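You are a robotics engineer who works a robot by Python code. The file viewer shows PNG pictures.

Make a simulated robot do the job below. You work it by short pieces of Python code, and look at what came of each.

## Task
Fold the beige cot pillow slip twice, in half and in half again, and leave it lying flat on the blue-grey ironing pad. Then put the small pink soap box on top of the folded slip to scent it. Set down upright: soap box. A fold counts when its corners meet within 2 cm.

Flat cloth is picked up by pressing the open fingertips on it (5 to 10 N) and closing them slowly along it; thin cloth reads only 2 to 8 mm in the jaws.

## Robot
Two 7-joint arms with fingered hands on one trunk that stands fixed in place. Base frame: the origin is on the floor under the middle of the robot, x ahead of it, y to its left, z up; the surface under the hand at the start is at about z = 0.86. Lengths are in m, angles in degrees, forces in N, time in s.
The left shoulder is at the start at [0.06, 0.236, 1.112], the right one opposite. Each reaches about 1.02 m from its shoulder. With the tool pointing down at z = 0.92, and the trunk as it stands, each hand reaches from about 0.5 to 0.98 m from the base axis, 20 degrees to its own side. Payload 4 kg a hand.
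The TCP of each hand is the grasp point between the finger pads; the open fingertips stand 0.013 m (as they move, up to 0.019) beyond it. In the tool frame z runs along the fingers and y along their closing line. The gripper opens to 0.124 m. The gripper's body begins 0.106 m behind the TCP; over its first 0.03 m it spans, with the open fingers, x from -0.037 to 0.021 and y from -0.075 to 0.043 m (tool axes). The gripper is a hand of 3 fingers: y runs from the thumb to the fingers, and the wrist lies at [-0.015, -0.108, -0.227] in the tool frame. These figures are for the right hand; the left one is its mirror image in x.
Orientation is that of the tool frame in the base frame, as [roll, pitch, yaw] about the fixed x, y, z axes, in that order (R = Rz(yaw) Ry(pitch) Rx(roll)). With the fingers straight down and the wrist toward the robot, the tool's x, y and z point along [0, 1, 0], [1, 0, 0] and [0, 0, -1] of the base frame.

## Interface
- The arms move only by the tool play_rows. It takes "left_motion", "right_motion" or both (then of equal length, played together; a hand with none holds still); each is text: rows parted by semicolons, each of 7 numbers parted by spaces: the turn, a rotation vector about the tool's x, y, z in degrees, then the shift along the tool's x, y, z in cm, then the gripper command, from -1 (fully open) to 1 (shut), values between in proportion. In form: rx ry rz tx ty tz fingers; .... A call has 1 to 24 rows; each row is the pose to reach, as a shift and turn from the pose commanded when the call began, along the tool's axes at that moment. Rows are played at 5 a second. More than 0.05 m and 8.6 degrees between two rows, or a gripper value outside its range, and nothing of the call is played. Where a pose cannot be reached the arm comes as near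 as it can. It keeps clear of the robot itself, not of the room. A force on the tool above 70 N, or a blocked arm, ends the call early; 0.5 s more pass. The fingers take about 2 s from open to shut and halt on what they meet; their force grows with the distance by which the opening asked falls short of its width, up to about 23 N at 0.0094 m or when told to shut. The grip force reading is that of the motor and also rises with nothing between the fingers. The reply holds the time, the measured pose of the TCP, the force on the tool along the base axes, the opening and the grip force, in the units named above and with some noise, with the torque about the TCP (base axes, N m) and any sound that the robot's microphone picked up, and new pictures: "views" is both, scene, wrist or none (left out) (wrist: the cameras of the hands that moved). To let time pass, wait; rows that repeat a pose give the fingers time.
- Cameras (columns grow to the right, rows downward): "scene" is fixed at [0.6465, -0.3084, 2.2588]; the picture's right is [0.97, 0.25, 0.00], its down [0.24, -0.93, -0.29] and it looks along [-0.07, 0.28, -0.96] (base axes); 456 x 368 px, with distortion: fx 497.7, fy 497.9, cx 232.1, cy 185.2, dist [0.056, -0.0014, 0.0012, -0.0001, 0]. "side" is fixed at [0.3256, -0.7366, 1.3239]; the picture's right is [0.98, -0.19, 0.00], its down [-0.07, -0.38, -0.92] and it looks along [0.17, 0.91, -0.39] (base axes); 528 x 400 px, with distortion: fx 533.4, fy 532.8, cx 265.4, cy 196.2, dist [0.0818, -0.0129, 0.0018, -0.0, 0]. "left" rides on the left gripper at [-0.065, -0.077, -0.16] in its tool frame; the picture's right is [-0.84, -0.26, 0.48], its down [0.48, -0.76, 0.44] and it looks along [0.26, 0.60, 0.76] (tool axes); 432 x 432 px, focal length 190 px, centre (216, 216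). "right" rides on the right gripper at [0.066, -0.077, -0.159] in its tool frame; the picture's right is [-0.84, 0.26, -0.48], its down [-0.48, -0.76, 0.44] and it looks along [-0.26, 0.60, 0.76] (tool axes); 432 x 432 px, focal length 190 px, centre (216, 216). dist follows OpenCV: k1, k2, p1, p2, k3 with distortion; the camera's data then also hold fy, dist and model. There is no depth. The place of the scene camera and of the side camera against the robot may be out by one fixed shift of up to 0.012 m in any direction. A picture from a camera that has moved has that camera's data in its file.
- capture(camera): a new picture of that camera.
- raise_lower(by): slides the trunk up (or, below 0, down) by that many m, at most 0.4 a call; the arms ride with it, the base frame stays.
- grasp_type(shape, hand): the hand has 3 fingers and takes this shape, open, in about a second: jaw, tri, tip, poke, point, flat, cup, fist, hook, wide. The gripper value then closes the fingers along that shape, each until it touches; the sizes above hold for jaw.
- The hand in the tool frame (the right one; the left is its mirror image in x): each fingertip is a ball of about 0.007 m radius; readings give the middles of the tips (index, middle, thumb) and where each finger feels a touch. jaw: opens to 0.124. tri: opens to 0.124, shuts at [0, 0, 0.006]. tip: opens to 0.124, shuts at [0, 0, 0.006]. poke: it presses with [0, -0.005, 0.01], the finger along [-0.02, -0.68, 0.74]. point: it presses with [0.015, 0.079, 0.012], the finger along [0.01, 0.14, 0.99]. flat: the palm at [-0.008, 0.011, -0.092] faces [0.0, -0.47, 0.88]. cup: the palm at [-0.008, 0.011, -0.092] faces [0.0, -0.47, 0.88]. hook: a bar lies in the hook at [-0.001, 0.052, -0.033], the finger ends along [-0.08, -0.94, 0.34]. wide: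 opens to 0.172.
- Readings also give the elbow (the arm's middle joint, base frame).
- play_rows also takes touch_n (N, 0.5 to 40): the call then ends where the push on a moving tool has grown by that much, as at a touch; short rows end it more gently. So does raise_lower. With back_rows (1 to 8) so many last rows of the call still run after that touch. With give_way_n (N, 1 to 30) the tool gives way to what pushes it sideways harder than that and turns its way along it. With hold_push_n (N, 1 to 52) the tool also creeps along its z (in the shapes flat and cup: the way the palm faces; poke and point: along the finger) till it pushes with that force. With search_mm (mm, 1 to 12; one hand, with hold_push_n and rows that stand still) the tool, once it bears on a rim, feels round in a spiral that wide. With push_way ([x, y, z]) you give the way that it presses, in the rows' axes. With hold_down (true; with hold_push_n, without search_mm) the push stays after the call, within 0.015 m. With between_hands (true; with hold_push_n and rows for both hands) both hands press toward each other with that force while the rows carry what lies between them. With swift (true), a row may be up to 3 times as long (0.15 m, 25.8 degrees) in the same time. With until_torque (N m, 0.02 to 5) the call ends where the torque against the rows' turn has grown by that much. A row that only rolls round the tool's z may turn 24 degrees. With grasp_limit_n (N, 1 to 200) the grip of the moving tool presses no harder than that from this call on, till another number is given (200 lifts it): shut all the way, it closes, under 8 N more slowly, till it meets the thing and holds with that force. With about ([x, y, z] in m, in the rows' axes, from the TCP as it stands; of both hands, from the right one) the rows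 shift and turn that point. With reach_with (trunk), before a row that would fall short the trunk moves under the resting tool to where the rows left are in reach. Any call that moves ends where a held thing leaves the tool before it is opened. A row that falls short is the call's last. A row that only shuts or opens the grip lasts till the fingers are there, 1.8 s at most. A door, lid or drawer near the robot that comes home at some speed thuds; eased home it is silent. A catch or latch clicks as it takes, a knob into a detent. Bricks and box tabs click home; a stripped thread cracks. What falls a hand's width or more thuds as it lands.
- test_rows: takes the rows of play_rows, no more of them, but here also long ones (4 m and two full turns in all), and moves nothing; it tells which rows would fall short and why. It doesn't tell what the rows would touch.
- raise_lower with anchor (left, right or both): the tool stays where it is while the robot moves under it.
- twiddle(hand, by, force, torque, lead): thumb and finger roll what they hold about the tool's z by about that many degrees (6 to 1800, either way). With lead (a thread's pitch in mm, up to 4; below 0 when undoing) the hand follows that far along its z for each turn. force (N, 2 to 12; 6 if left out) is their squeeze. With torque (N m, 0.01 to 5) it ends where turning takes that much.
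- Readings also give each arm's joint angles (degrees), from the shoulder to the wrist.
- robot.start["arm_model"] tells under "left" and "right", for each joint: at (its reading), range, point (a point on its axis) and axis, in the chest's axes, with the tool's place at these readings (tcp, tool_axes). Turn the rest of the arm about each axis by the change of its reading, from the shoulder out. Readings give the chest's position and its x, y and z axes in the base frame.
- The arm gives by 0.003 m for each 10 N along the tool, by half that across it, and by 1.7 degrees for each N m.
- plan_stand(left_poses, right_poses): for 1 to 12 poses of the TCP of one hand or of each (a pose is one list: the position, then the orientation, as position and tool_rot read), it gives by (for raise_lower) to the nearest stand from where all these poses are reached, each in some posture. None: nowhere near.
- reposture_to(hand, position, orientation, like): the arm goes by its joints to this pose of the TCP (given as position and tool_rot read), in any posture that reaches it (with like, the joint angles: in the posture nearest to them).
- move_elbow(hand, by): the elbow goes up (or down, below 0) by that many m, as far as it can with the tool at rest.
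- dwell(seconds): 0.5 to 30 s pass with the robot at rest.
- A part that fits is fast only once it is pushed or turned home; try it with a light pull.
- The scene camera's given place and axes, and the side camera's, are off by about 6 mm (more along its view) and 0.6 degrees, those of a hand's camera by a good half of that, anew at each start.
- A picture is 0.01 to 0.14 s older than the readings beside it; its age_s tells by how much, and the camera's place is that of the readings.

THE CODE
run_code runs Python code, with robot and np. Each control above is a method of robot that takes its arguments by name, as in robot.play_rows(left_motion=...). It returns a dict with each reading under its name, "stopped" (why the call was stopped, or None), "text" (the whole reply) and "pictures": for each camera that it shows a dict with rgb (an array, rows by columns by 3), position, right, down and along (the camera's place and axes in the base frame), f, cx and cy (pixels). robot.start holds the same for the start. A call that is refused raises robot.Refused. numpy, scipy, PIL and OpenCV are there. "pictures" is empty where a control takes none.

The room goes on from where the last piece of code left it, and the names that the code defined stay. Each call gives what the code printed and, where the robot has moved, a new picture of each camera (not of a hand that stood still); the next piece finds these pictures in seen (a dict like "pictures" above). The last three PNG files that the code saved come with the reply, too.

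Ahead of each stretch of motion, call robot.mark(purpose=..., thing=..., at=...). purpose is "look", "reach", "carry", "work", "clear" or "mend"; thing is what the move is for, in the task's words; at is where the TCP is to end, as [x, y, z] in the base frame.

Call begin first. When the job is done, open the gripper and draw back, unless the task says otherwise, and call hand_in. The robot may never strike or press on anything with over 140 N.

Request:
begin()

```text
The code runs in /workdir/runs/start0.
time_s: 0.0
left_position: [0.4897, 0.3019, 1.1143]
left_tool_rot: [-179.9, 0.0, 89.8]
left_contact_force: [-1.3, 0.0, 1.1]
left_torque: [0.0, 0.0, 0.01]
left_width: 0.1236
left_grasp_force: 0.1
left_shape: jaw
left_fingertips: [[-0.0081, 0.0695, 0.0055], [0.0091, 0.0692, 0.0052], [0.0003, -0.0691, 0.0019]]
left_joint angles: [3.4, -8.4, 3.6, 128.9, -38.1, 25.8, 23.3]
left_elbow: [0.041, 0.3662, 1.4893]
right_position: [0.6188, -0.1178, 1.1723]
right_tool_rot: [-180.0, 0.1, 90.1]
right_contact_force: [-0.6, 0.9, 0.1]
right_torque: [-0.01, -0.02, 0.04]
right_width: 0.1237
right_grasp_force: 0.0
right_shape: jaw
right_fingertips: [[0.0079, 0.0687, 0.0047], [-0.0085, 0.0687, 0.0049], [0.0007, -0.069, 0.0019]]
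right_joint angles: [-31.0, 15.5, -9.1, 102.2, -43.5, 40.7, 44.5]
right_elbow: [0.1882, -0.3029, 1.4873]
trunk travel left (down, up): [-0.475, 0.115]
chest position: [0.0006, 0.0002, 1.1121]
chest axes: [[1.0, -0.0004, -0.0013], [0.0004, 1.0, -0.0004], [0.0013, 0.0004, 1.0]]
at 0 s; pictures: scene, right, left, side
```

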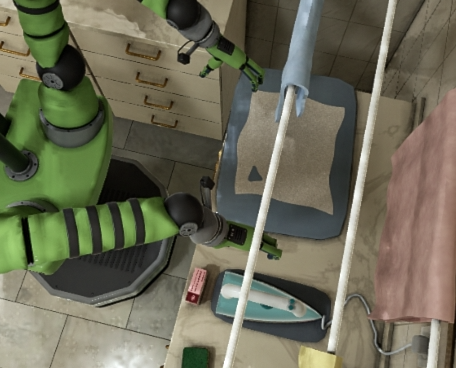

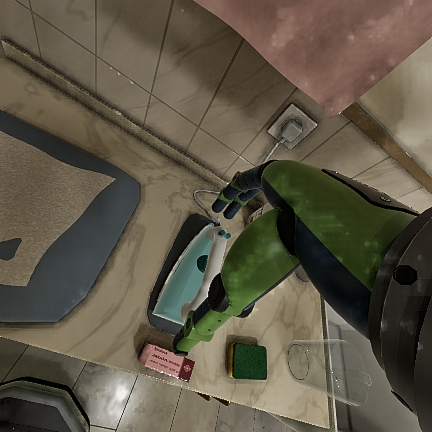

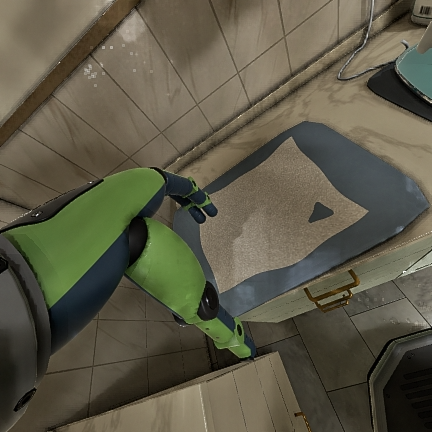

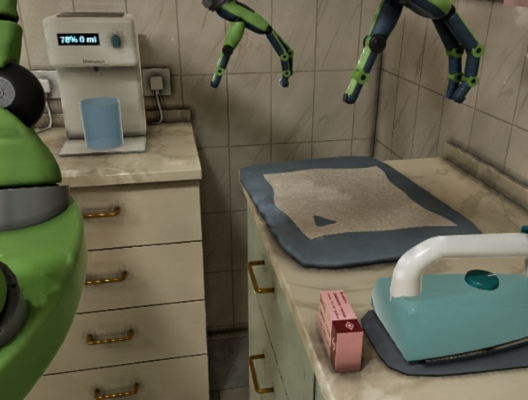

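```python
import numpy as np, cv2
from PIL import Image
S=robot.start
print(S.keys())
for k,p in S['pictures'].items():
    print(k,{a:(b if a!='rgb' else b.shape) for a,b in p.items()})
print(S['arm_model'])
print(S['text'])
def up(p,name,s=3,box=None):
    im=Image.fromarray(p['rgb'])
    if box: im=im.crop(box)
    im=im.resize((int(im.width*s),int(im.height*s)),Image.BICUBIC); im.save(name)
up(S['pictures']['scene'],'a.png',3)
up(S['pictures']['side'],'b.png',2.5)
up(S['pictures']['left'],'c.png',3)
```

```text
dict_keys(['stopped', 'text', 'time_s', 'left_position', 'left_tool_rot', 'left_contact_force', 'left_torque', 'left_width', 'left_grasp_force', 'left_shape', 'left_fingertips', 'left_joint angles', 'left_elbow', 'right_position', 'right_tool_rot', 'right_contact_force', 'right_torque', 'right_width', 'right_grasp_force', 'right_shape', 'right_fingertips', 'right_joint angles', 'right_elbow', 'trunk travel left (down, up)', 'chest position', 'chest axes', 'pictures', 'arm_model'])
scene {'position': array([ 0.6465, -0.3084,  2.2588]), 'right': array([0.9685, 0.2492, 0.    ]), 'down': array([ 0.2386, -0.9274, -0.2879]), 'along': array([-0.0717,  0.2789, -0.9576]), 'f': 497.7, 'cx': 232.1, 'cy': 185.2, 'fy': 497.9, 'dist': array([ 0.056 , -0.0014,  0.0012, -0.0001,  0.    ]), 'model': 'radial', 'age_s': 0.048, 'rgb': (368, 456, 3)}
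right {'position': array([ 0.5411, -0.0512,  1.3313]), 'right': array([ 0.2573, -0.8377,  0.4818]), 'down': array([-0.7595, -0.4836, -0.4352]), 'along': array([ 0.5975, -0.2539, -0.7606]), 'f': 189.9, 'cx': 216.0, 'cy': 216.0, 'age_s': 0.033, 'rgb': (432, 432, 3)}
left {'position': array([0.4126, 0.2352, 1.2756]), 'right': array([-0.2579, -0.8369, -0.4829]), 'down': array([-0.7594,  0.4846, -0.4341]), 'along': array([ 0.5973,  0.2547, -0.7606]), 'f': 189.9, 'cx': 216.0, 'cy': 216.0, 'age_s': 0.034, 'rgb': (432, 432, 3)}
side {'position': array([ 0.3256, -0.7366,  1.3239]), 'right': array([ 0.9826, -0.1858,  0.    ]), 'down': array([-0.0718, -0.3795, -0.9224]), 'along': array([ 0.1714,  0.9063, -0.3863]), 'f': 533.4, 'cx': 265.4, 'cy': 196.2, 'fy': 532.8, 'dist': array([ 0.0818, -0.0129,  0.0018, -0.    ,  0.    ]), 'model': 'radial', 'age_s': 0.048, 'rgb': (400, 528, 3)}
{'left': {'at': [3.36, -8.39, 3.58, 128.9, -38.08, 25.83, 23.26], 'range': [[-129.0, 129.0], [-84.0, 118.0], [-147.0, 147.0], [2.0, 147.0], [-164.0, 164.0], [-115.0, 115.0], [-172.0, 172.0]], 'point': [[0.0588, 0.1762, -0.1612], [0.0586, 0.2352, 0.0005], [0.041, 0.2746, 0.1116], [0.039, 0.3685, 0.3766], [0.1614, 0.3592, 0.3518], [0.3791, 0.3157, 0.2314], [0.4213, 0.3157, 0.1756]], 'axis': [[-0.0012, 0.3425, 0.9395], [-0.0581, 0.9379, -0.342], [0.1469, -0.3309, -0.9322], [0.0037, 0.9426, -0.334], [-0.862, 0.1723, 0.4767], [0.3155, 0.9184, 0.2386], [-0.603, 0.0, 0.7977]], 'slides': [False, False, False, False, False, False, False], 'tcp': [0.487, 0.3007, 0.0049], 'tool_axes': [[0.0005, 1.0, 0.0004], [1.0, -0.0005, 0.0015], [0.0015, 0.0004, -1.0]]}, 'right': {'at': [-30.97, 15.51, -9.06, 102.2, -43.54, 40.72, 44.45], 'range': [[-129.0, 129.0], [-84.0, 118.0], [-147.0, 147.0], [2.0, 147.0], [-164.0, 164.0],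 [-115.0, 115.0], [-172.0, 172.0]], 'point': [[0.0588, -0.1769, -0.1614], [0.0586, -0.236, 0.0003], [0.0857, -0.26, 0.1139], [0.1844, -0.2995, 0.3741], [0.2991, -0.2494, 0.3711], [0.5084, -0.1341, 0.2894], [0.5507, -0.1341, 0.2336]], 'axis': [[0.0012, 0.3433, -0.9393], [-0.5149, 0.8054, 0.2937], [0.228, -0.2015, 0.9526], [-0.3784, 0.8831, 0.2774], [0.8287, 0.4567, -0.3236], [-0.5584, 0.7142, -0.4221], [0.6031, 0.0001, -0.7977]], 'slides': [False, False, False, False, False, False, False], 'tcp': [0.6164, -0.1189, 0.0629], 'tool_axes': [[0.0003, 1.0, 0.0004], [1.0, -0.0003, 0.0016], [0.0016, 0.0004, -1.0]]}}
time_s: 0.0
left_position: [0.4897, 0.3019, 1.1143]
left_tool_rot: [-179.9, 0.0, 89.8]
left_contact_force: [-1.3, 0.0, 1.1]
left_torque: [0.0, 0.0, 0.01]
left_width: 0.1236
left_grasp_force: 0.1
left_shape: jaw
left_fingertips: [[-0.0081, 0.0695, 0.0055], [0.0091, 0.0692, 0.0052], [0.0003, -0.0691, 0.0019]]
left_joint angles: [3.4, -8.4, 3.6, 128.9, -38.1, 25.8, 23.3]
left_elbow: [0.041, 0.3662, 1.4893]
right_position: [0.6188, -0.1178, 1.1723]
right_tool_rot: [-180.0, 0.1, 90.1]
right_contact_force: [-0.6, 0.9, 0.1]
right_torque: [-0.01, -0.02, 0.04]
right_width: 0.1237
right_grasp_force: 0.0
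right_shape: jaw
right_fingertips: [[0.0079, 0.0687, 0.0047], [-0.0085, 0.0687, 0.0049], [0.0007, -0.069, 0.0019]]
right_joint angles: [-31.0, 15.5, -9.1, 102.2, -43.5, 40.7, 44.5]
right_elbow: [0.1882, -0.3029, 1.4873]
trunk travel left (down, up): [-0.475, 0.115]
chest position: [0.0006, 0.0002, 1.1121]
chest axes: [[1.0, -0.0004, -0.0013], [0.0004, 1.0, -0.0004], [0.0013, 0.0004, 1.0]]
at 0 s; pictures: a.png, b.png, c.png
```

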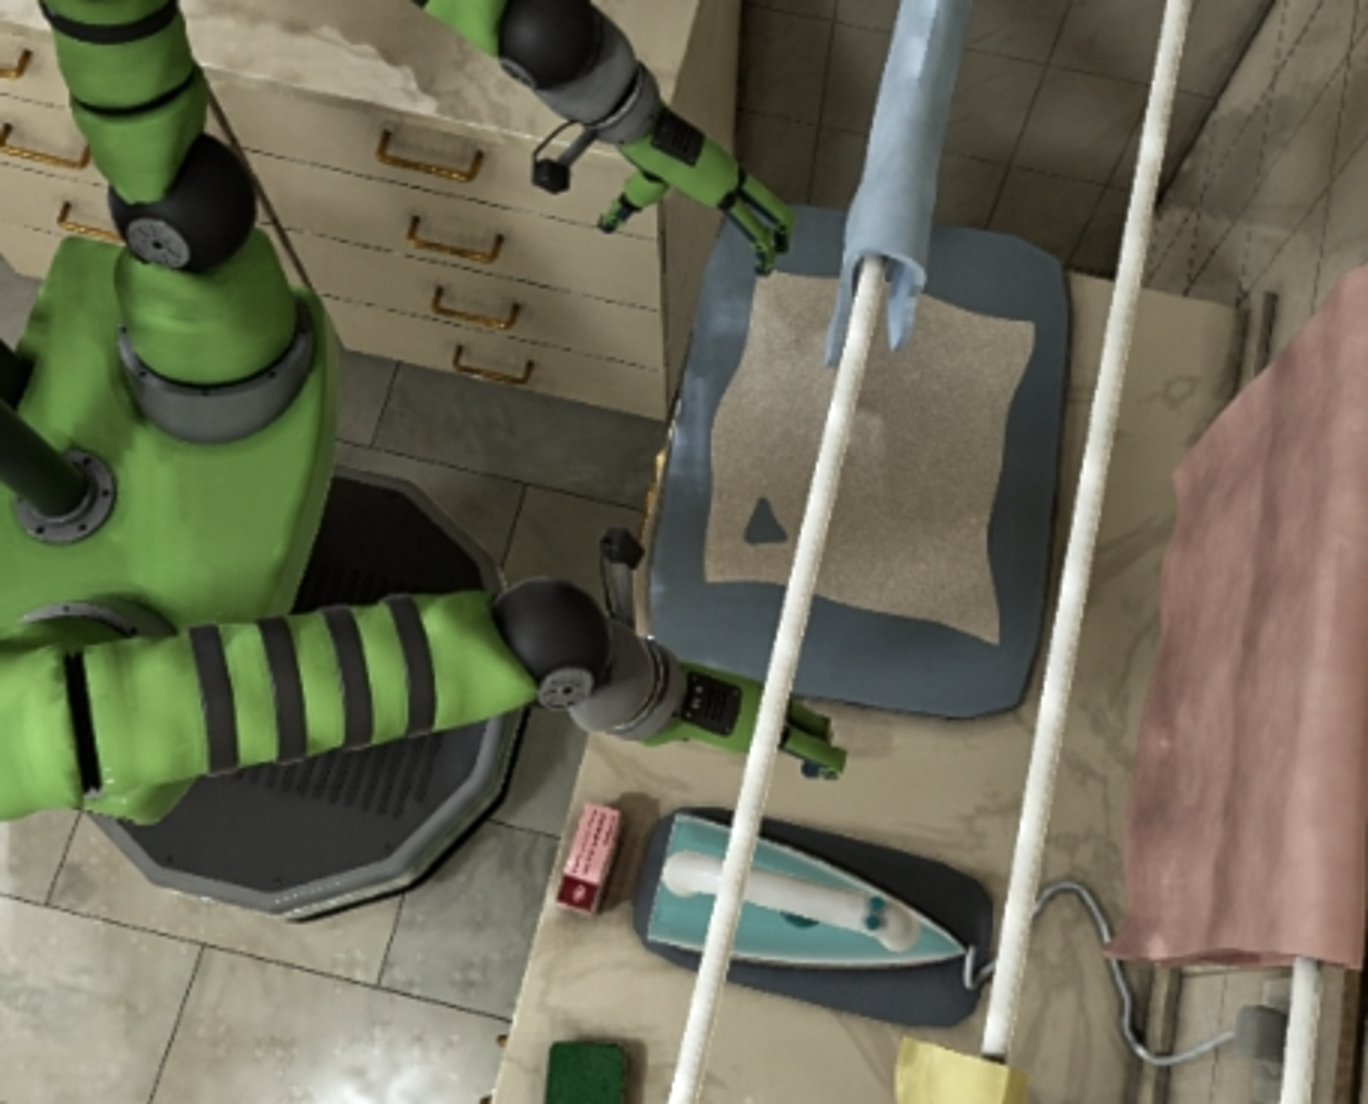

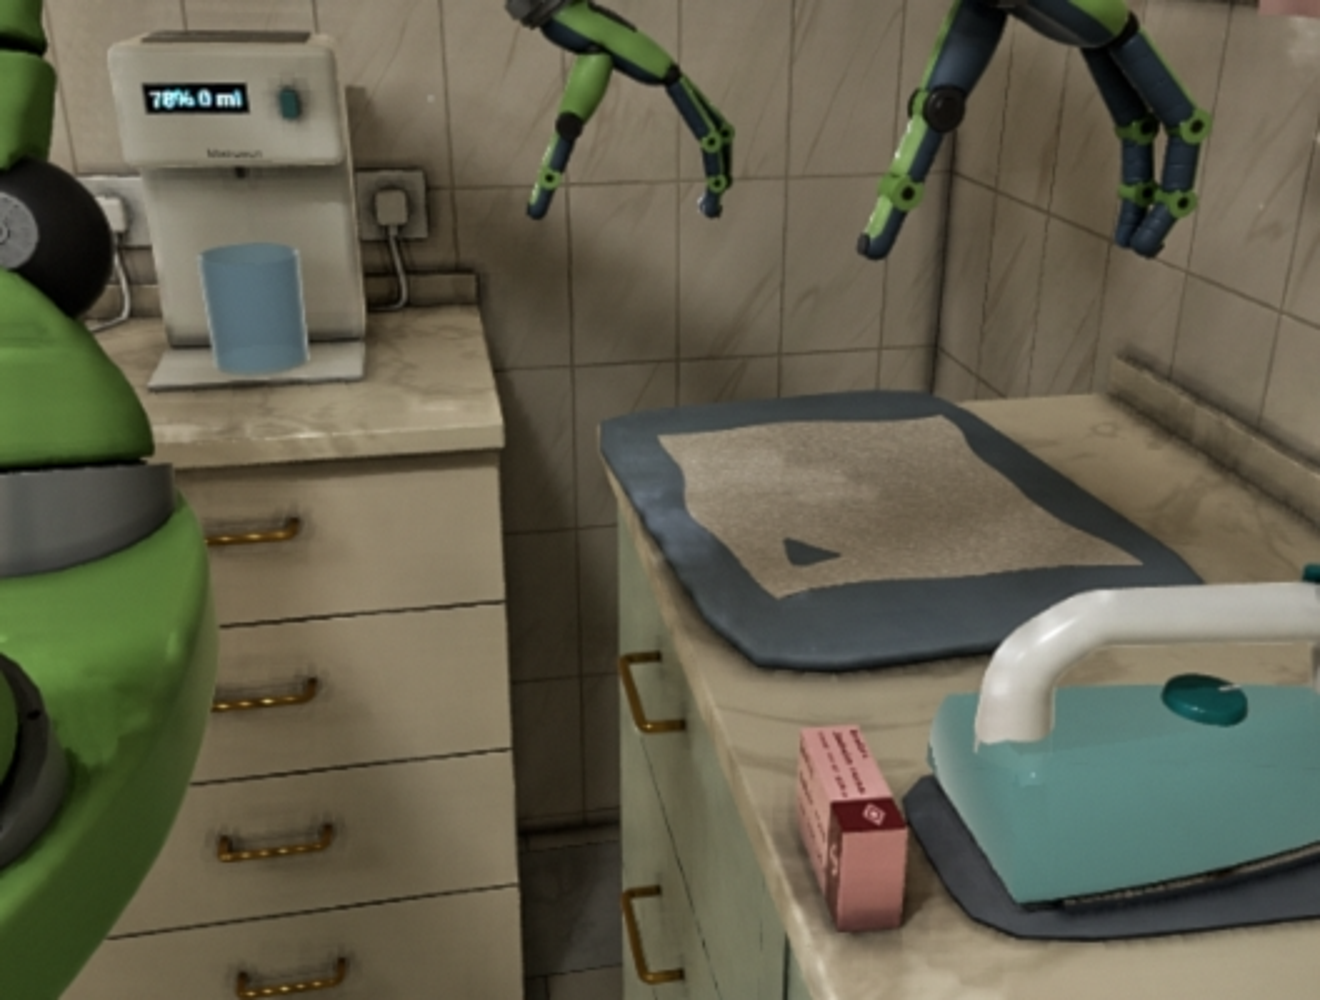

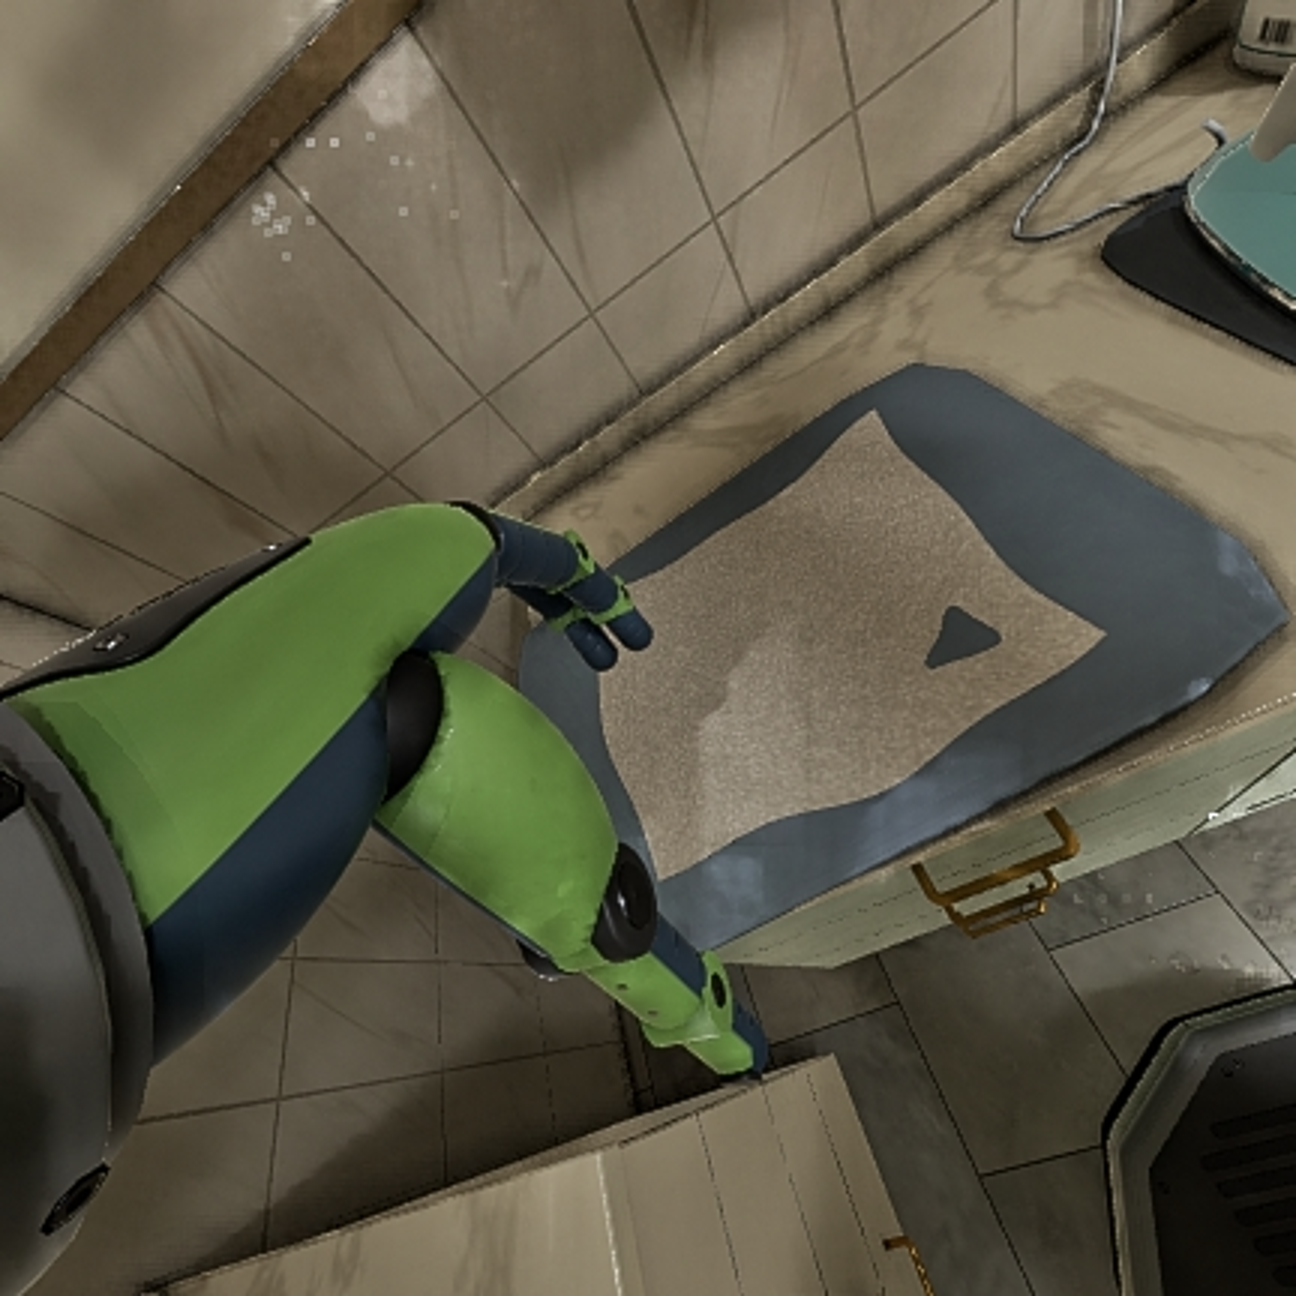

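```python
from scipy.spatial.transform import Rotation as Ro
def ray(p,u,v):
    f=p['f']; fy=p.get('fy',f)
    K=np.array([[f,0,p['cx']],[0,fy,p['cy']],[0,0,1.]])
    if 'dist' in p:
        x,y=cv2.undistortPoints(np.array([[[u,v]]],float),K,np.array(p['dist'],float))[0,0]
    else: x,y=(u-p['cx'])/f,(v-p['cy'])/fy
    d=np.array(p['along'])+x*np.array(p['right'])+y*np.array(p['down'])
    return np.array(p['position']),d/np.linalg.norm(d)
def onz(p,u,v,z):
    o,d=ray(p,u,v); return o+d*(z-o[2])/d[2]
def proj(p,X):
    X=np.atleast_2d(np.array(X,float))-p['position']
    c=np.stack([X@p['right'],X@p['down'],X@p['along']],1)
    f=p['f']; fy=p.get('fy',f)
    K=np.array([[f,0,p['cx']],[0,fy,p['cy']],[0,0,1.]])
    return cv2.projectPoints(c,np.zeros(3),np.zeros(3),K,np.array(p.get('dist',np.zeros(5)),float))[0][:,0]
def tri(obs):
    A=np.zeros((3,3));b=np.zeros(3);R=[]
    for p,u,v in obs:
        o,d=ray(p,u,v);M=np.eye(3)-np.outer(d,d);A+=M;b+=M@o;R.append((o,M))
    X=np.linalg.solve(A,b)
    return X,[round(float(np.linalg.norm(M@(X-o))),4) for o,M in R]
P=S['pictures']; sc,sd,L,Rr=P['scene'],P['side'],P['left'],P['right']
def q(x,y,s): return ((x+.5)/s-.5,(y+.5)/s-.5)
C={'NL':[(sc,*q(757,274,3)),(sd,*q(659,436,2.5)),(L,*q(659,881,3))],
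'NR':[(sc,*q(706,581,3)),(sd,*q(778,598,2.5)),(L,*q(1106,633,3))],
'FR':[(sc,*q(999,644,3)),(sd,*q(1143,564,2.5)),(L,*q(875,409,3)),(Rr,115,179)],
'FL':[(sc,*q(1034,323,3)),(sd,*q(946,416,2.5))]}
np.set_printoptions(precision=4,suppress=True)
for k,o in C.items():
    print(k,tri(o))
    for z in(0.865,0.875): print('   ',z,[onz(*a,z)[:2] for a in o])
up(Rr,'a.png',3)
up(sc,'b.png',8,(200,60,370,250))
up(sd,'c.png',4,(230,140,528,400))
```

```text
NL (array([0.5301, 0.4025, 0.8935]), [0.0086, 0.0059, 0.0094])
    0.865 [array([0.526 , 0.4077]), array([0.5504, 0.4801]), array([0.5357, 0.4251])]
    0.875 [array([0.5268, 0.4026]), array([0.5455, 0.4536]), array([0.5327, 0.4204])]
NR (array([0.5588, 0.079 , 0.8817]), [0.0078, 0.0064, 0.007])
    0.865 [array([0.5565, 0.0757]), array([0.5743, 0.1213]), array([0.5615, 0.0797])]
    0.875 [array([0.5571, 0.073 ]), array([0.5689, 0.1026]), array([0.5578, 0.0834])]
FR (array([0.8399, 0.0862, 0.8793]), [0.0052, 0.0082, 0.0058, 0.0035])
    0.865 [array([0.8431, 0.085 ]), array([0.8694, 0.1264]), array([0.8475, 0.085 ]), array([0.8456, 0.0918])]
    0.875 [array([0.8417, 0.0822]), array([0.8576, 0.1076]), array([0.837 , 0.0886]), array([0.8391, 0.0887])]
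FL (array([0.8126, 0.4058, 0.8953]), [0.0042, 0.0042])
    0.865 [array([0.8125, 0.4238]), array([0.8504, 0.4832])]
    0.875 [array([0.8113, 0.4185]), array([0.839 , 0.4566])]
at 0 s; pictures: a.png, b.png, c.png
```

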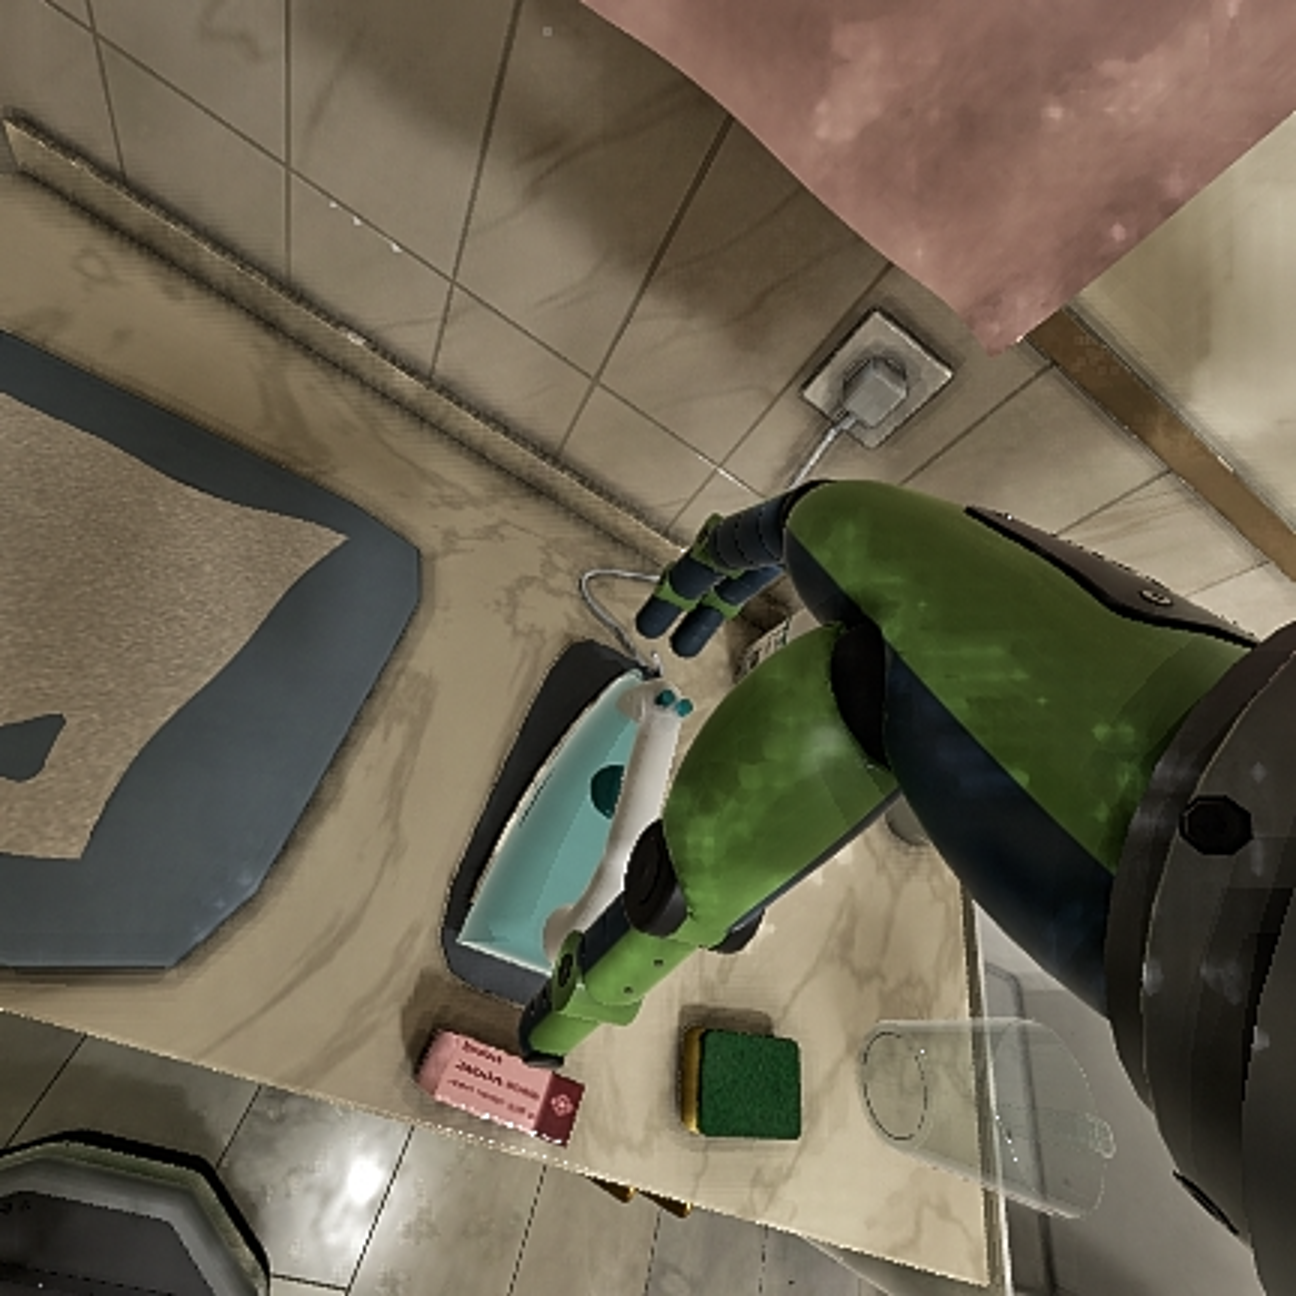

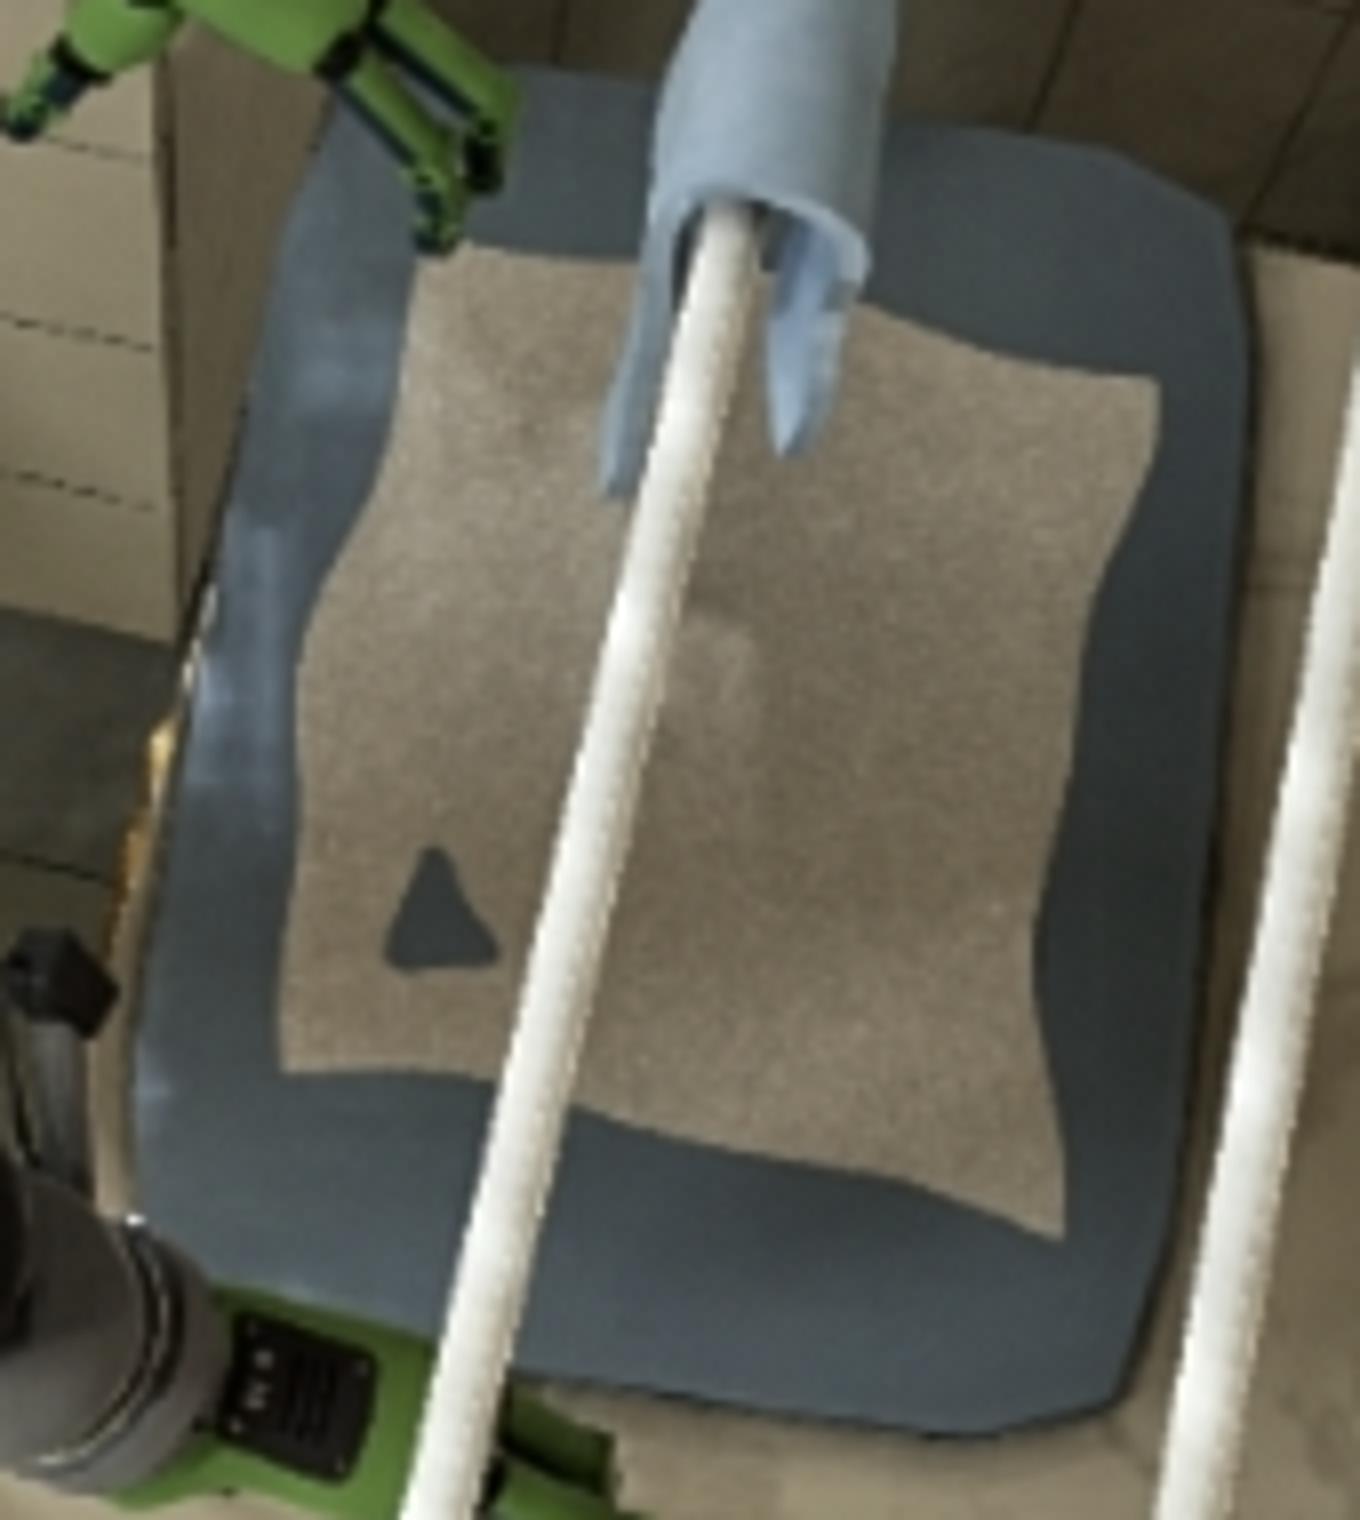

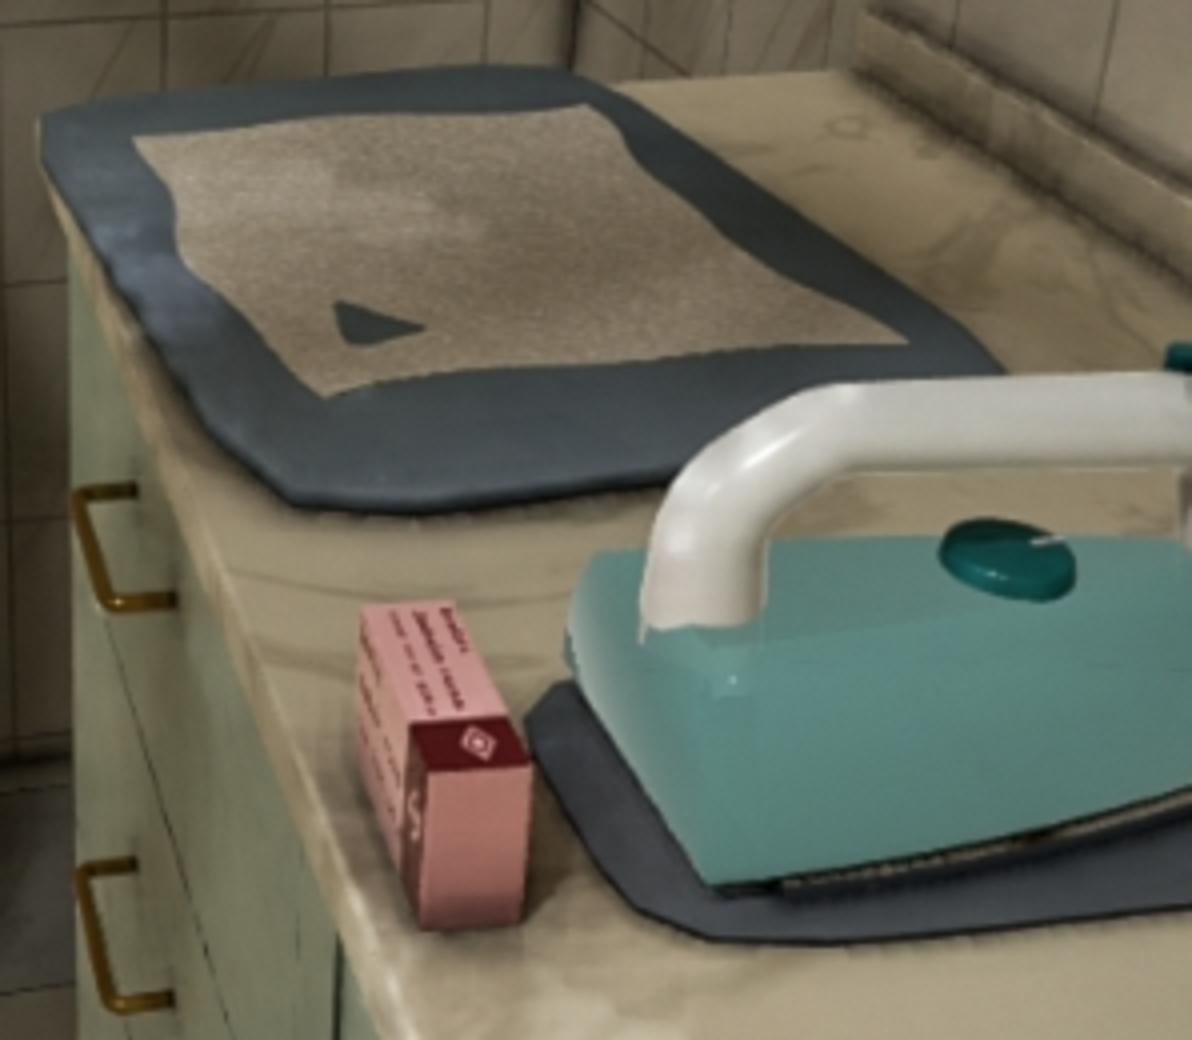

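```python
from PIL import ImageDraw
def pose(r,h):
    return np.array(r[h+'_position'],float),Ro.from_euler('xyz',r[h+'_tool_rot'],degrees=True).as_matrix()
def tips(r,h):
    p,R=pose(r,h); return p+np.array(r[h+'_fingertips'])@R.T
def view(p,box,s,pts=None,grid=True):
    im=Image.fromarray(p['rgb']).crop(box); im=im.resize((int(im.width*s),int(im.height*s)),Image.BICUBIC)
    d=ImageDraw.Draw(im)
    if pts is not None:
        for u,v in proj(p,pts):
            x=(u-box[0]+.5)*s-.5;y=(v-box[1]+.5)*s-.5
            d.line([x-4,y,x+4,y],fill=(255,0,0));d.line([x,y-4,x,y+4],fill=(255,0,0))
    return im
def mosaic(ims,name,cols=2):
    w=max(i.width for i in ims);h=max(i.height for i in ims);n=(len(ims)+cols-1)//cols
    M=Image.new('RGB',(w*cols,h*n))
    for k,i in enumerate(ims): M.paste(i,((k%cols)*w,(k//cols)*h))
    M.save(name)
T=np.vstack([tips(S,'left'),tips(S,'right')]);print(T)
for c in (sc,sd,L,Rr): print(proj(c,T))
mosaic([view(sc,(190,45,270,105),8,T),view(sc,(220,215,300,275),8,T),view(sd,(205,45,305,105),6.4,T),view(sd,(335,55,475,115),4.5,T)],'a.png')
mosaic([view(L,(170,180,250,240),8,T[:3]),view(L,(210,320,290,380),8,T[:3]),view(Rr,(190,180,270,240),8,T[3:]),view(Rr,(150,320,230,380),8,T[3:])],'b.png')
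mosaic([view(sc,(170,255,230,315),10),view(sd,(300,280,400,380),6),view(Rr,(130,325,205,400),8)],'c.png')
```

```text
[[ 0.5592  0.2936  1.1087]
 [ 0.5589  0.3108  1.109 ]
 [ 0.4206  0.3024  1.1125]
 [ 0.6875 -0.1098  1.1676]
 [ 0.6875 -0.1262  1.1674]
 [ 0.5498 -0.1172  1.1704]]
[[257.6706  88.2532]
 [259.1661  82.301 ]
 [206.2368  72.3726]
 [272.6118 248.7175]
 [270.9326 255.9567]
 [211.308  236.2783]]
[[284.6769  90.4992]
 [282.6895  88.6321]
 [214.0774  90.2497]
 [452.222  102.9514]
 [458.8697 105.9531]
 [350.8715 107.3511]]
[[ 211.0064  207.2584]
 [ 199.3106  214.2331]
 [ 242.5629  342.6122]
 [ 539.5224 -178.2856]
 [ 564.9323 -198.2803]
 [1032.2814 -387.0962]]
[[  -586.8386     44.6132]
 [  -661.119      17.4954]
 [-17589.8603    862.6606]
 [   222.5855    206.291 ]
 [   233.6866    213.0307]
 [   189.7193    341.4398]]
at 0 s; pictures: a.png, b.png, c.png
```

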